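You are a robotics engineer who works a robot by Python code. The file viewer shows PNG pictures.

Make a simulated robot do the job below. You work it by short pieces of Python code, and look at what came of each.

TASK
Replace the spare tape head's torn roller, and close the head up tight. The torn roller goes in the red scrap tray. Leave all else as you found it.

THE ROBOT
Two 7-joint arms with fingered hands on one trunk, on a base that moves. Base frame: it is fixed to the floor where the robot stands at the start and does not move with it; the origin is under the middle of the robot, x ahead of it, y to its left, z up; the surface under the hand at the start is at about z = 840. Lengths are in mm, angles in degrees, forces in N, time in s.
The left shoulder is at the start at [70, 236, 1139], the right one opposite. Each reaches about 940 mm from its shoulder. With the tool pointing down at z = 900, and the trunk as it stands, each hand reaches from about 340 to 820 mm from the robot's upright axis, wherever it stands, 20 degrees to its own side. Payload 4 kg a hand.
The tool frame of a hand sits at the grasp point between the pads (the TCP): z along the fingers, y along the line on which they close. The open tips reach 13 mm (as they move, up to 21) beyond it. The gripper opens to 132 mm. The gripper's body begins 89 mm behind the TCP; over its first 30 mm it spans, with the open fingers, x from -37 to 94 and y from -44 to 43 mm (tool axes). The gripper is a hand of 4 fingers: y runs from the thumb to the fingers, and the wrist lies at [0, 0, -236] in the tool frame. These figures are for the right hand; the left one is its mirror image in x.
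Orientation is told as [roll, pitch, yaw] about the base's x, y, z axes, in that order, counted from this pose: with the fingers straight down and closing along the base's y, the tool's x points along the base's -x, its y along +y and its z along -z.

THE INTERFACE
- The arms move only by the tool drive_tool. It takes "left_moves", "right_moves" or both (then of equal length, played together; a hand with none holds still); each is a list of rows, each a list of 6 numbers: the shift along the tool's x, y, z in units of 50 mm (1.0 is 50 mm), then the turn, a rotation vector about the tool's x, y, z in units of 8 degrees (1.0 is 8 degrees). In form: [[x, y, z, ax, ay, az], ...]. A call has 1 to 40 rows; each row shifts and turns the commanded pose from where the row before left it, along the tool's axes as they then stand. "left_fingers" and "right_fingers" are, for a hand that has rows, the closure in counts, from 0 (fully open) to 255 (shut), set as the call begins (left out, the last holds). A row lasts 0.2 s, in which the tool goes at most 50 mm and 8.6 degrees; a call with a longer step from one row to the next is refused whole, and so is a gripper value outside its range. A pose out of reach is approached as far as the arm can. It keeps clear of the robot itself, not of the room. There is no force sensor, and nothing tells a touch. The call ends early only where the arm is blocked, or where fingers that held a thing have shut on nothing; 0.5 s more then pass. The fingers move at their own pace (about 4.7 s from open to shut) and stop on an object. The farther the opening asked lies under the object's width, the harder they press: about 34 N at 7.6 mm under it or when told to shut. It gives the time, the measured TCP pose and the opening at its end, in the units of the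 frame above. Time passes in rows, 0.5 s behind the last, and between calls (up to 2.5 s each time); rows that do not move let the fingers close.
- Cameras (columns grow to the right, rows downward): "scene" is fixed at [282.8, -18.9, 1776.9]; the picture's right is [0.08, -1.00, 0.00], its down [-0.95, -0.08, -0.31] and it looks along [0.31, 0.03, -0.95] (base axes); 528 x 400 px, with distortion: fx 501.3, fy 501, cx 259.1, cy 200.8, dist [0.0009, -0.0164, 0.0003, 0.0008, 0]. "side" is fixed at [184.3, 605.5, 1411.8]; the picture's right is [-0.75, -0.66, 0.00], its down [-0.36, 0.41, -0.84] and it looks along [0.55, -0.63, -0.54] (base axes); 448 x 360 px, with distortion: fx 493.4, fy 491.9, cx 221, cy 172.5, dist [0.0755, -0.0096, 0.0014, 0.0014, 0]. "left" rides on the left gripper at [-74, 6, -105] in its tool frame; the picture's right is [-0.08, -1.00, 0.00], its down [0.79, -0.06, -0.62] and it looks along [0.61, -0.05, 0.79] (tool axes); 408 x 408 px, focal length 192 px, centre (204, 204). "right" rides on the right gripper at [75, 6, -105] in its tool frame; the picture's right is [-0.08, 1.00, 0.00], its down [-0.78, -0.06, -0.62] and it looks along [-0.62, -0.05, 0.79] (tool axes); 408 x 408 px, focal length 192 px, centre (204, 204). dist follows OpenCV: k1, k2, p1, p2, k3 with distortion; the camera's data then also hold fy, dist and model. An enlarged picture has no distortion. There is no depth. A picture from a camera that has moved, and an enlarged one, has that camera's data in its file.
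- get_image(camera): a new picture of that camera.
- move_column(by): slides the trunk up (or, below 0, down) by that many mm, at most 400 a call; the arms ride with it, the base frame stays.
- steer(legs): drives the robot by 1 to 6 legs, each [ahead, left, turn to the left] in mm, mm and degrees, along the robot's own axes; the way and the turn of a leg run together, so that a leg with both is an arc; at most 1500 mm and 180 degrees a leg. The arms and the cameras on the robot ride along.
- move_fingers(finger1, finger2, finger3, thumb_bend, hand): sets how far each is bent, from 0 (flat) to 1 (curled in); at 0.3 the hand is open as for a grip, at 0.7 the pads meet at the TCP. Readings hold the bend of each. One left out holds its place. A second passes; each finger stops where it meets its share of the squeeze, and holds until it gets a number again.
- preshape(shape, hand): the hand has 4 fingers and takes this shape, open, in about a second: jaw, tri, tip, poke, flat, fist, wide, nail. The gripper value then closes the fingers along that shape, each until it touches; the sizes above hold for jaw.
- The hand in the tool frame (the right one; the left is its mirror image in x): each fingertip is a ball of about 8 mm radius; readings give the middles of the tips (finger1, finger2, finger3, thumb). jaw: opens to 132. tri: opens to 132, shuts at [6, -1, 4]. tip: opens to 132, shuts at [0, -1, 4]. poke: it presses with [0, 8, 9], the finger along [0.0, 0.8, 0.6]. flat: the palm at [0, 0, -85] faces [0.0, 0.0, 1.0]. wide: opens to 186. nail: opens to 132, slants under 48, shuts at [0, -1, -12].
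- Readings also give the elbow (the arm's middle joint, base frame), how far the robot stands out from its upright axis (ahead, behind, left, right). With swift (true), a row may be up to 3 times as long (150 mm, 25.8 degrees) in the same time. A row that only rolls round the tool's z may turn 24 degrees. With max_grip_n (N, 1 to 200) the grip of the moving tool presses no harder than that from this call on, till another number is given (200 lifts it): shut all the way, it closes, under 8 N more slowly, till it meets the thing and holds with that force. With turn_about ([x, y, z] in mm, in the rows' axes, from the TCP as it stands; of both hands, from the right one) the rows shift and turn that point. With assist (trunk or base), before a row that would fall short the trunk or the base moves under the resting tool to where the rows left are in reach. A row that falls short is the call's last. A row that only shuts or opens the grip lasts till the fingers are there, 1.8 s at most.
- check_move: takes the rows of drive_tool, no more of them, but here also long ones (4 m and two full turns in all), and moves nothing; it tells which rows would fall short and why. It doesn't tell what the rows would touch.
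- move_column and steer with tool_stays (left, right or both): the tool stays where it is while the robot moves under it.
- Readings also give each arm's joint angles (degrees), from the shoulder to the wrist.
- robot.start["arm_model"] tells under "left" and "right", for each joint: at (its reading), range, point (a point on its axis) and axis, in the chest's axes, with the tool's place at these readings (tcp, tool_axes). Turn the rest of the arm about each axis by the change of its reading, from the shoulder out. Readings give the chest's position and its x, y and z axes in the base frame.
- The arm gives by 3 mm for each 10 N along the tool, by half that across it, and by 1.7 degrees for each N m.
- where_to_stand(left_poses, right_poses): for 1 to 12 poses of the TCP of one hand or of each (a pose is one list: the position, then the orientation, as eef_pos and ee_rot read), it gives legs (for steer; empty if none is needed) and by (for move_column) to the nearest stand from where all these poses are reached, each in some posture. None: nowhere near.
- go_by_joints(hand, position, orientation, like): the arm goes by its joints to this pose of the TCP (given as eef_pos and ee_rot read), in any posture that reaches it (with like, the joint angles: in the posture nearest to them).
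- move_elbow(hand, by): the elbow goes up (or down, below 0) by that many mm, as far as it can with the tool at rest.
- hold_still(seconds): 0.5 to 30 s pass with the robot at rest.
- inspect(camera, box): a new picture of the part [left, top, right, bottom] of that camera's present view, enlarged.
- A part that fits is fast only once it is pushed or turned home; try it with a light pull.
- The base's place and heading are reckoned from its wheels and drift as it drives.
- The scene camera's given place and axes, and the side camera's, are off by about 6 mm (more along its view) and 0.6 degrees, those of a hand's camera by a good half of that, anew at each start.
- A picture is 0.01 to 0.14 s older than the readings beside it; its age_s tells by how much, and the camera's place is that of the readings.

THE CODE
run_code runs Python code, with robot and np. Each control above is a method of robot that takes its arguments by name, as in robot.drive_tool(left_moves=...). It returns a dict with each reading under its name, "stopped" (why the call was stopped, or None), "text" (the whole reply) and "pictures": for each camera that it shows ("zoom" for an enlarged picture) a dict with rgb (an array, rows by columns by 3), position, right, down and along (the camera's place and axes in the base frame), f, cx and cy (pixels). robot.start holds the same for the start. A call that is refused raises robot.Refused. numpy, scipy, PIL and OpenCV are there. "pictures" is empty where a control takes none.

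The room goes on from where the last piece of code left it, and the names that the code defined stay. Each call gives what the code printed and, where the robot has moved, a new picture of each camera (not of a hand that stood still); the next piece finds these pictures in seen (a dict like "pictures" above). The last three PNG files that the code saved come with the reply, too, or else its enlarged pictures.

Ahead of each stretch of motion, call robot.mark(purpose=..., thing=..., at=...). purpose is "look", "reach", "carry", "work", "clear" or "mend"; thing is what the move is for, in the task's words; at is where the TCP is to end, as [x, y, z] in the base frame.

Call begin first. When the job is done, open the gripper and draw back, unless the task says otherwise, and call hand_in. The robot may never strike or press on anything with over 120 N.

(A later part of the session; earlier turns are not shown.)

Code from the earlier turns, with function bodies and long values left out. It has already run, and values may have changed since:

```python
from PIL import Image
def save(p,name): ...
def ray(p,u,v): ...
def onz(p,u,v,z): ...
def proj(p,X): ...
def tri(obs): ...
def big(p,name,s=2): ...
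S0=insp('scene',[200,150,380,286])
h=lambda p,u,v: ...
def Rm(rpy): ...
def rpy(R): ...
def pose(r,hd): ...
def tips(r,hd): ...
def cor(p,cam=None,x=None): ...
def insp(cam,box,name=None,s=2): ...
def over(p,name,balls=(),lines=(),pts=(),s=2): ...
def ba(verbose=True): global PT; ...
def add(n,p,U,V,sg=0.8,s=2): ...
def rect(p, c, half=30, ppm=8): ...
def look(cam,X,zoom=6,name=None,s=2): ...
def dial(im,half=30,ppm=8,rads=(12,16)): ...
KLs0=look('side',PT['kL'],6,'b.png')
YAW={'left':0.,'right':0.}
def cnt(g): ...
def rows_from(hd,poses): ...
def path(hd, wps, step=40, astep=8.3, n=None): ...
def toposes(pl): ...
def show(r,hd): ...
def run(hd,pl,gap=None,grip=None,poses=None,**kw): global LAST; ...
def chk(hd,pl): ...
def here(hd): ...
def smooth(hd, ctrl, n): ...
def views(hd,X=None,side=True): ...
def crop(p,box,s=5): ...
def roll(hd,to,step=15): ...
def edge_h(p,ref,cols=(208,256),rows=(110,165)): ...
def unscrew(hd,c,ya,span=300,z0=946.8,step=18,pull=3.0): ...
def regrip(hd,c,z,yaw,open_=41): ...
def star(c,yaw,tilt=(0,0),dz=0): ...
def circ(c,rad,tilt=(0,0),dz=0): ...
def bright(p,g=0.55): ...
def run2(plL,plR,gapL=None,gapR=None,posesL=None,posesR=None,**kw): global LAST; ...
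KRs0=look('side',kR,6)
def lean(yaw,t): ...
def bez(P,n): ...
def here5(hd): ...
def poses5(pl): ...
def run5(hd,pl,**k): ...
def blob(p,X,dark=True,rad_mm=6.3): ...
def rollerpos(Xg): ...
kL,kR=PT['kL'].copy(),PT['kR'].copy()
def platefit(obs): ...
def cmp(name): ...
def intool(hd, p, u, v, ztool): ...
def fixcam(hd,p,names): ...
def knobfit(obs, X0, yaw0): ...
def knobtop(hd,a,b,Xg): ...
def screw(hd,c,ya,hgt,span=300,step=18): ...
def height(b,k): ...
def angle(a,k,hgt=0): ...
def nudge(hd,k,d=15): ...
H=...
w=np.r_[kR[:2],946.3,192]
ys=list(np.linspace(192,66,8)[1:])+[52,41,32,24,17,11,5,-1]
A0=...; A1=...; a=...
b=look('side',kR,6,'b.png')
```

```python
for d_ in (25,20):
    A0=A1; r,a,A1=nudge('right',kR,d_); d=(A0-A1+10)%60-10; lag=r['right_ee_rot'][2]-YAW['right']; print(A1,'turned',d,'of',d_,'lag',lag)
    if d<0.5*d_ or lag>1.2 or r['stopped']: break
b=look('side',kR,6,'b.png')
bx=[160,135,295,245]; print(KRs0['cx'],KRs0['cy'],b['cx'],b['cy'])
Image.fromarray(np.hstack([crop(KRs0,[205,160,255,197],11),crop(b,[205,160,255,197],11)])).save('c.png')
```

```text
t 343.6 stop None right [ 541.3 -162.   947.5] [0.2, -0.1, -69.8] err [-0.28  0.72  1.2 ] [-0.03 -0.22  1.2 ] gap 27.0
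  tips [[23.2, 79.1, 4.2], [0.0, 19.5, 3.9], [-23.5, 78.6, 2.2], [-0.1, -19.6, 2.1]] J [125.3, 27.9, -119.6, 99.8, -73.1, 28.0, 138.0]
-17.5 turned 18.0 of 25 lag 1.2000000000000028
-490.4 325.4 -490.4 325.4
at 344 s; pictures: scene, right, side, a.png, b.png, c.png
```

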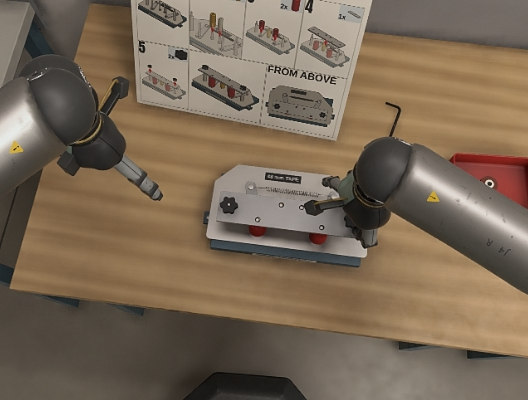

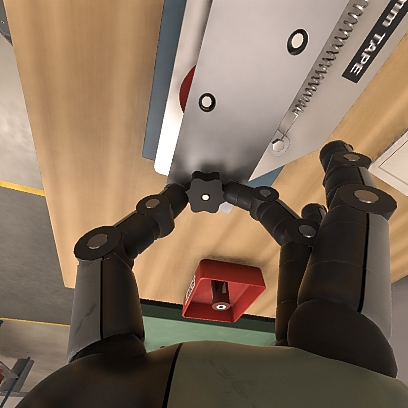

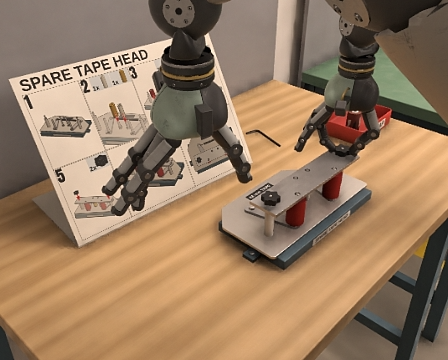

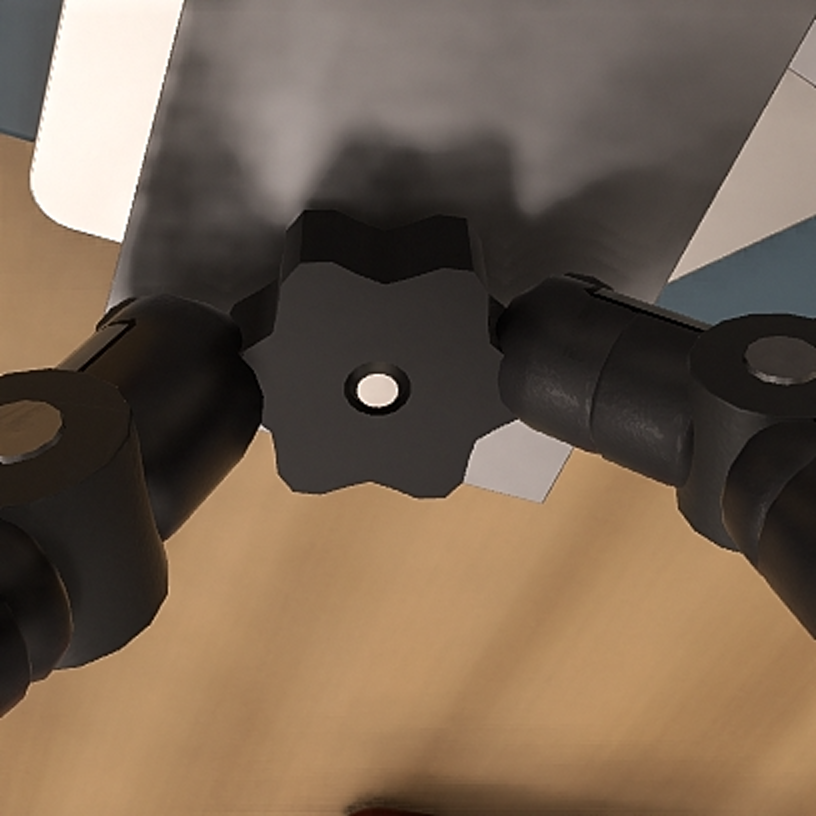

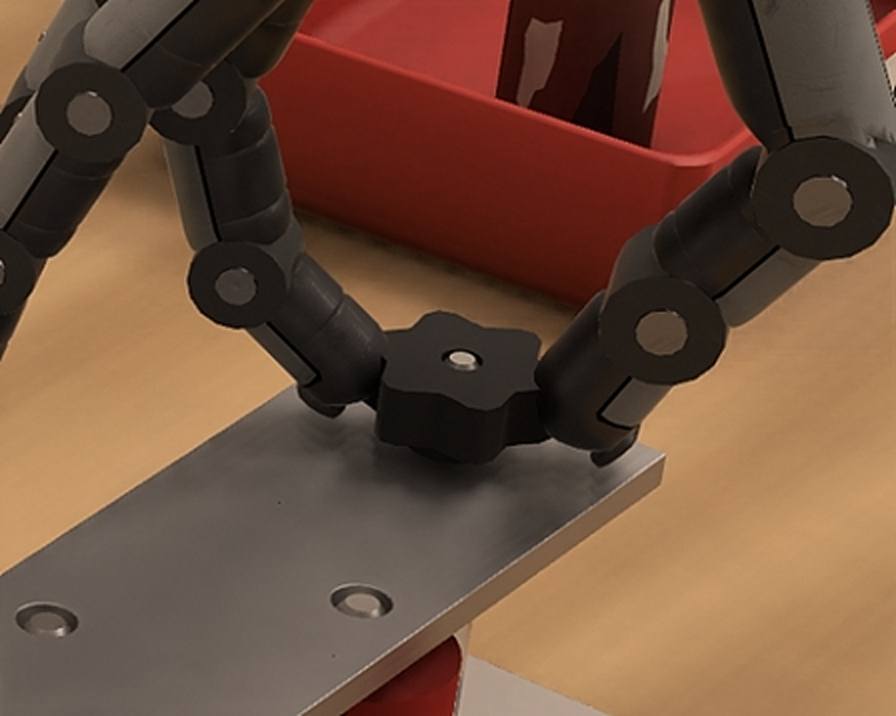

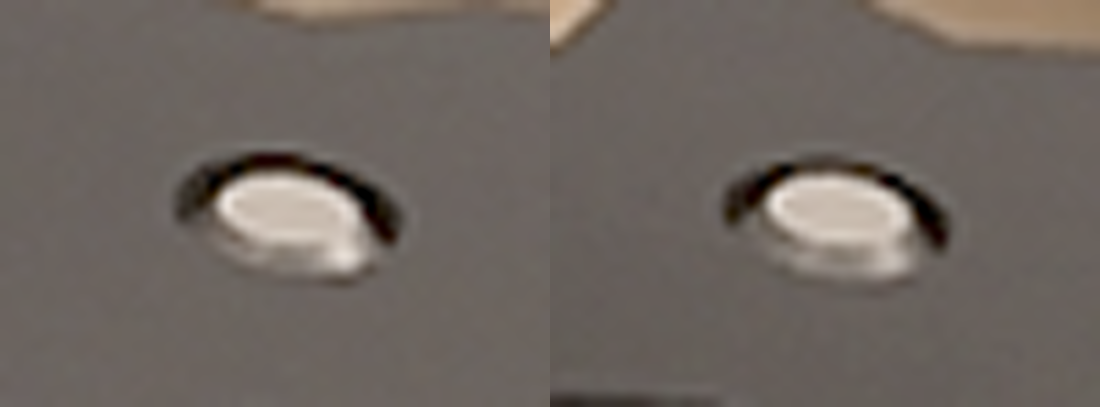

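```python
A0=A1; r,a,A1=nudge('right',kR,15); d=(A0-A1+10)%60-10; print(A1,'turned',d,'lag',r['right_ee_rot'][2]-YAW['right'])
c=here('right'); r=run('right',[c+[0,0,2,0],c+[0,0,4,0]])
b=look('side',kR,6,'c.png'); print('height under pull',height(b,kR))
robot.mark(purpose='clear',thing='right star knob',at=[500,-330,1060])
r=run('right',[here('right')],gap=50)
a,b=views('right',kR); print('height',height(b,kR),'valley',angle(a,kR))
```

```text
t 344.8 stop None right [ 541.3 -164.4  946.3] [0.2, 0.1, -84.9] err [-0.28 -1.68  0.  ] [ 0.12 -0.19  1.1 ] gap 27.0
  tips [[23.2, 79.1, 4.2], [0.0, 19.5, 3.9], [-23.5, 78.6, 2.2], [-0.1, -19.6, 2.1]] J [124.4, 28.3, -118.4, 99.7, -74.1, 27.3, 152.7]
-29.3 turned 11.8 lag 1.0999999999999943
t 345.6 stop None right [ 542.1 -164.6  946.9] [0.1, -0.1, -86.0] err [ 0.52 -1.88 -3.4 ] [-0.09 -0.11  0.  ] gap 27.1
  tips [[23.2, 79.1, 4.2], [0.0, 19.5, 3.9], [-23.5, 78.6, 2.2], [-0.1, -19.6, 2.1]] J [124.5, 28.3, -118.3, 99.6, -74.5, 27.4, 153.6]
height under pull 0.1
t 347.3 stop None right [ 541.8 -162.5  950.4] [0.1, 0.0, -85.9] err [0.22 0.22 0.1 ] [ 0.01 -0.1   0.1 ] gap 49.9
  tips [[23.3, 100.8, -10.5], [-0.2, 33.4, 4.8], [-23.1, 101.8, -12.0], [-0.3, -34.4, 3.9]] J [124.6, 27.9, -118.2, 99.1, -74.6, 27.8, 153.4]
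height 0.2 valley -28.4
at 347 s; pictures: scene, right, side, c.png, a.png, b.png
```

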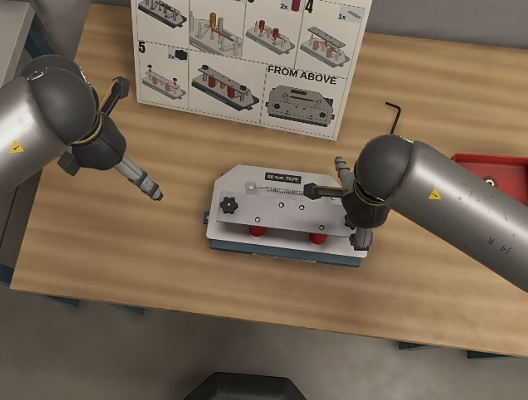

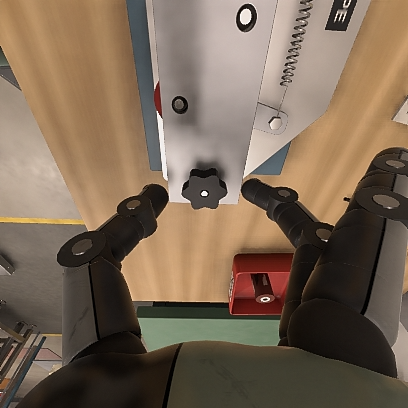

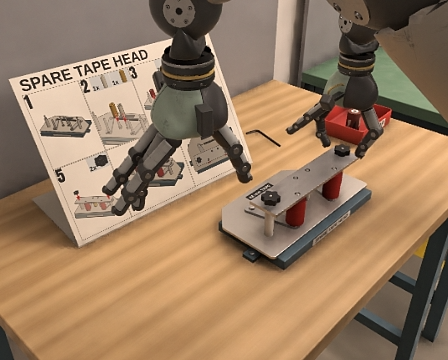

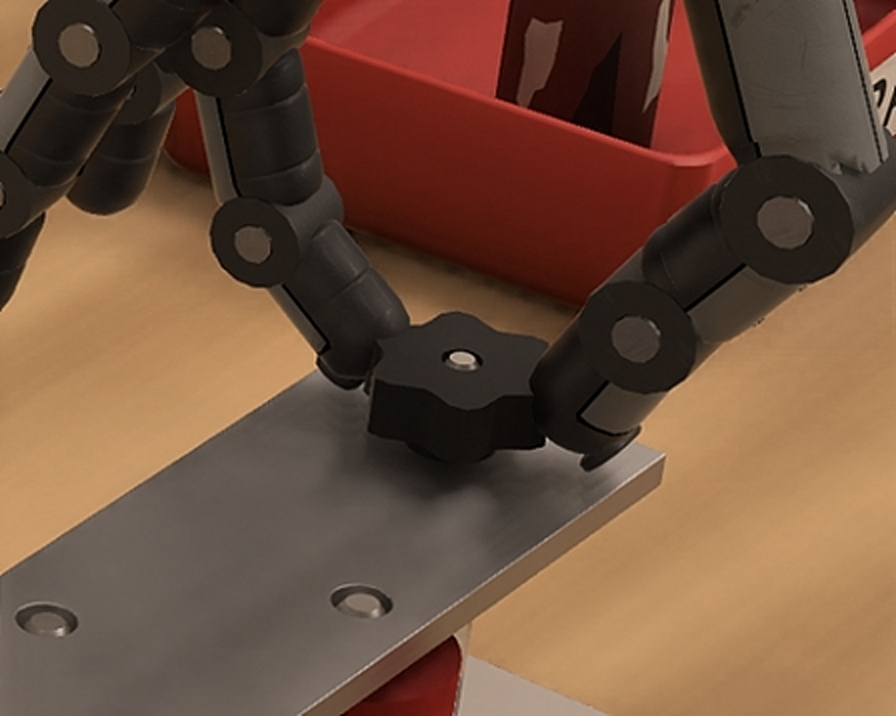

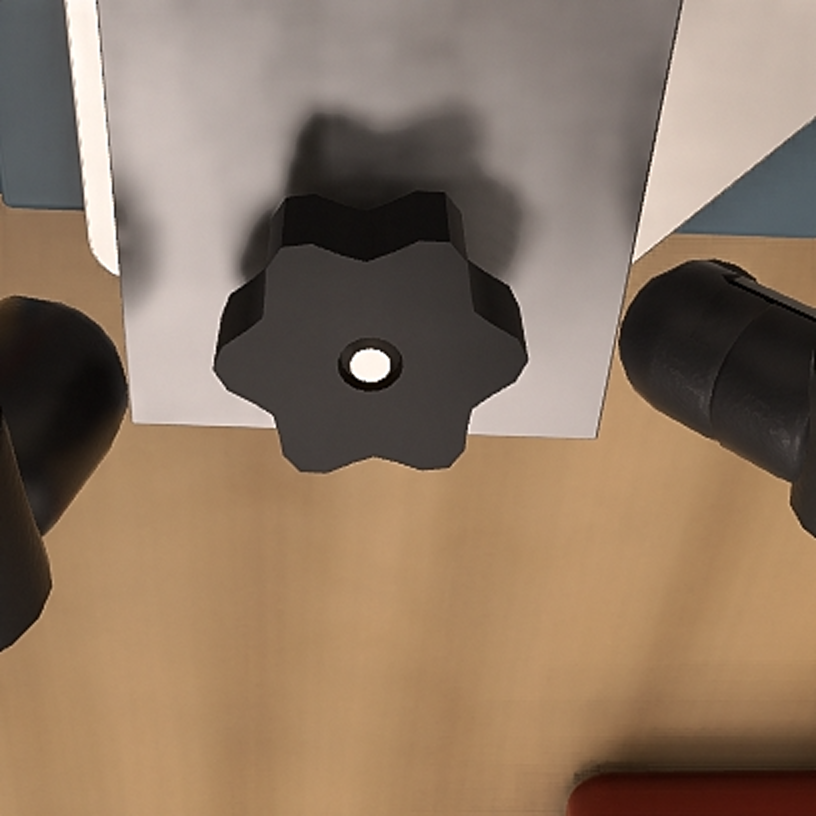

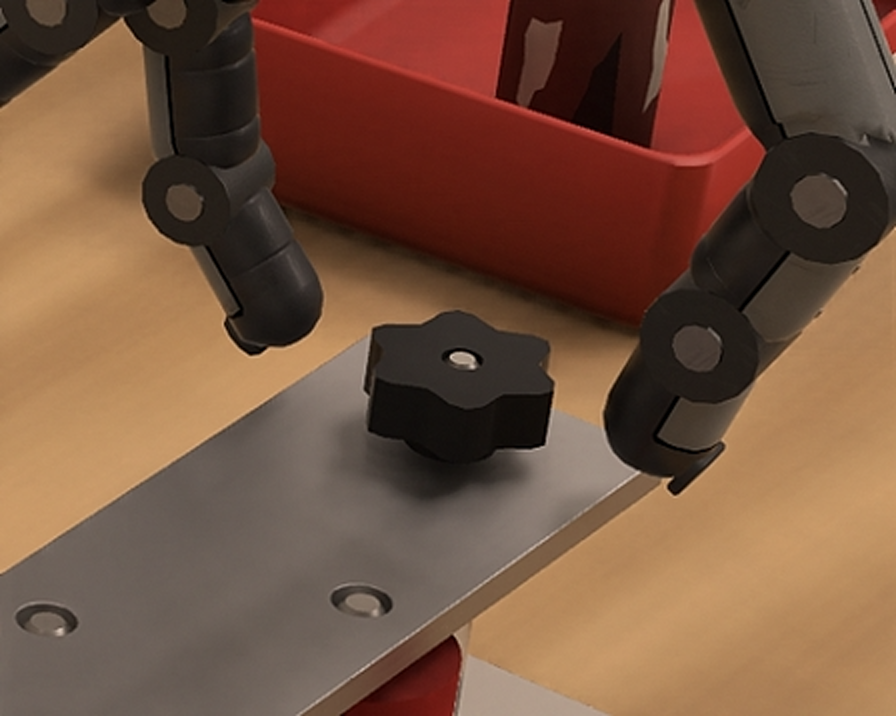

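```python
c=here('right')
r=run('right',bez([c,[c[0],c[1],1020,c[3]],[500,-250,1060,-60],[460,-320,1065,-40]],14),gap=132)
E=insp('scene',[200,150,380,286]); E2=insp('side',[210,140,380,276])
Image.fromarray(np.hstack([S0['rgb'],E['rgb']]).astype(np.uint8)).save('a.png')
big(E2,'b.png'); big(insp('side',[300,75,400,155]),'c.png')
print('left height',height(look('side',kL,6),kL),'start',height(KLs0,kL),'right',height(look('side',kR,6),kR),'start',height(KRs0,kR))
```

```text
t 350.7 stop None right [ 460.9 -320.2 1065.4] [0.0, 0.1, -40.0] err [ 0.9 -0.2  0.4] [0.06 0.08 0.  ] gap 132.0
  tips [[22.7, 98.3, -7.0], [-0.6, 74.6, 5.0], [-22.8, 101.2, -11.4], [0.7, -76.1, 4.1]] J [156.9, 43.6, -139.4, 109.8, -80.9, 41.7, 89.1]
left height -0.1 start -0.1 right 0.2 start 0.2
at 351 s; pictures: scene, right, side, a.png, b.png, c.png
```

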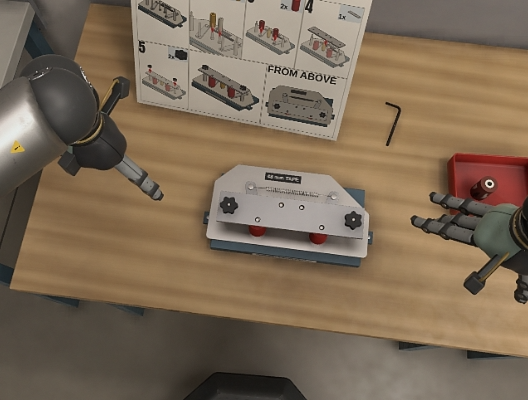

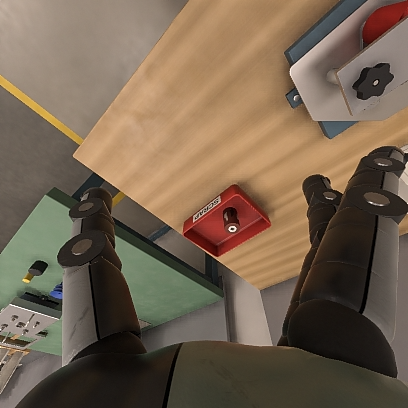

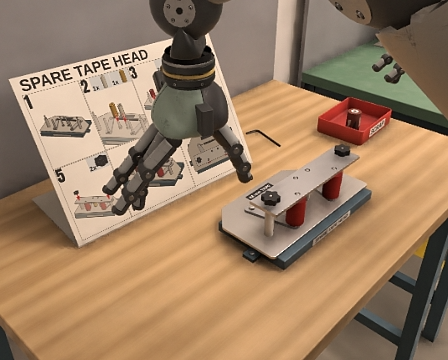

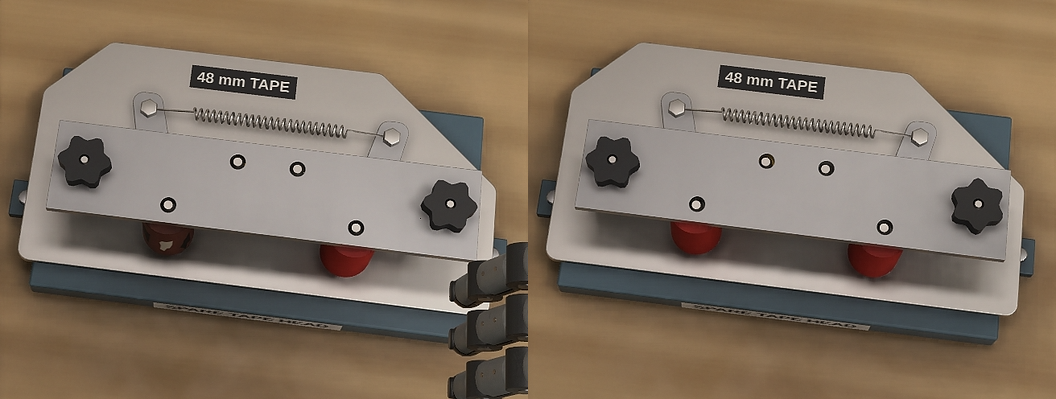

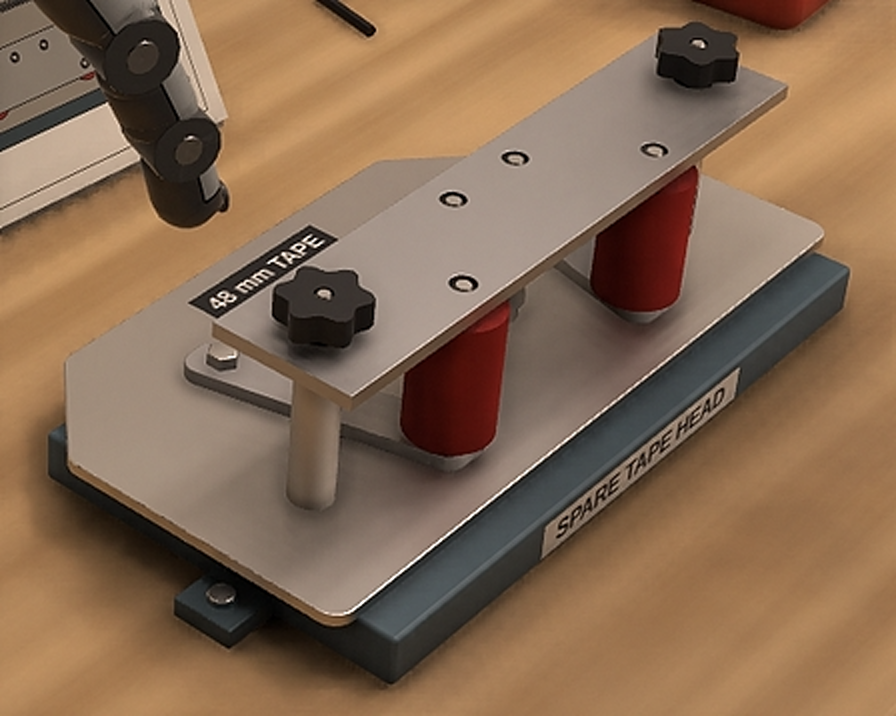

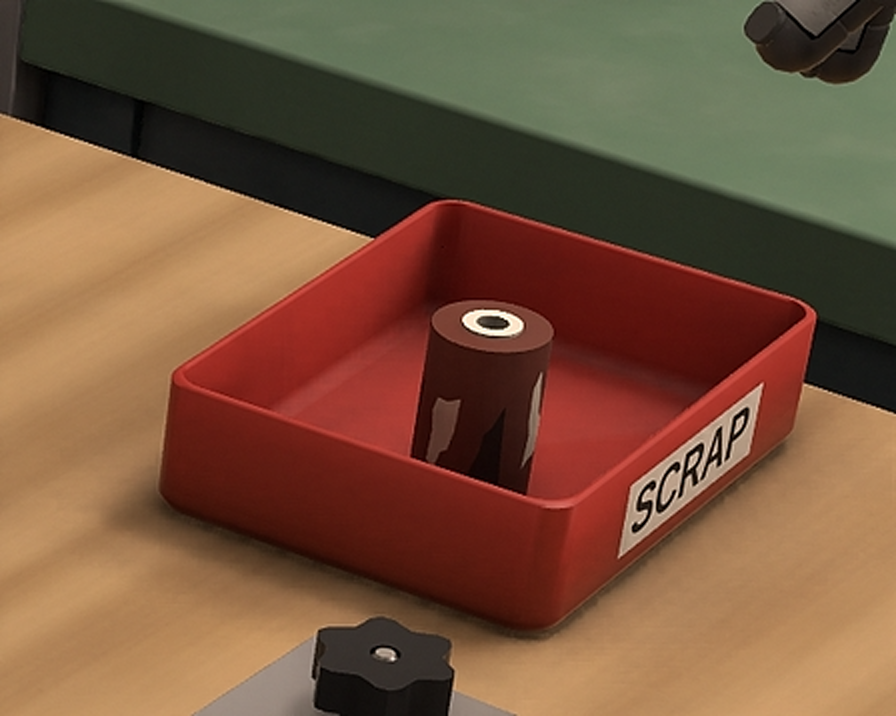

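Request:
hand_in()

```text
Handed in.
```

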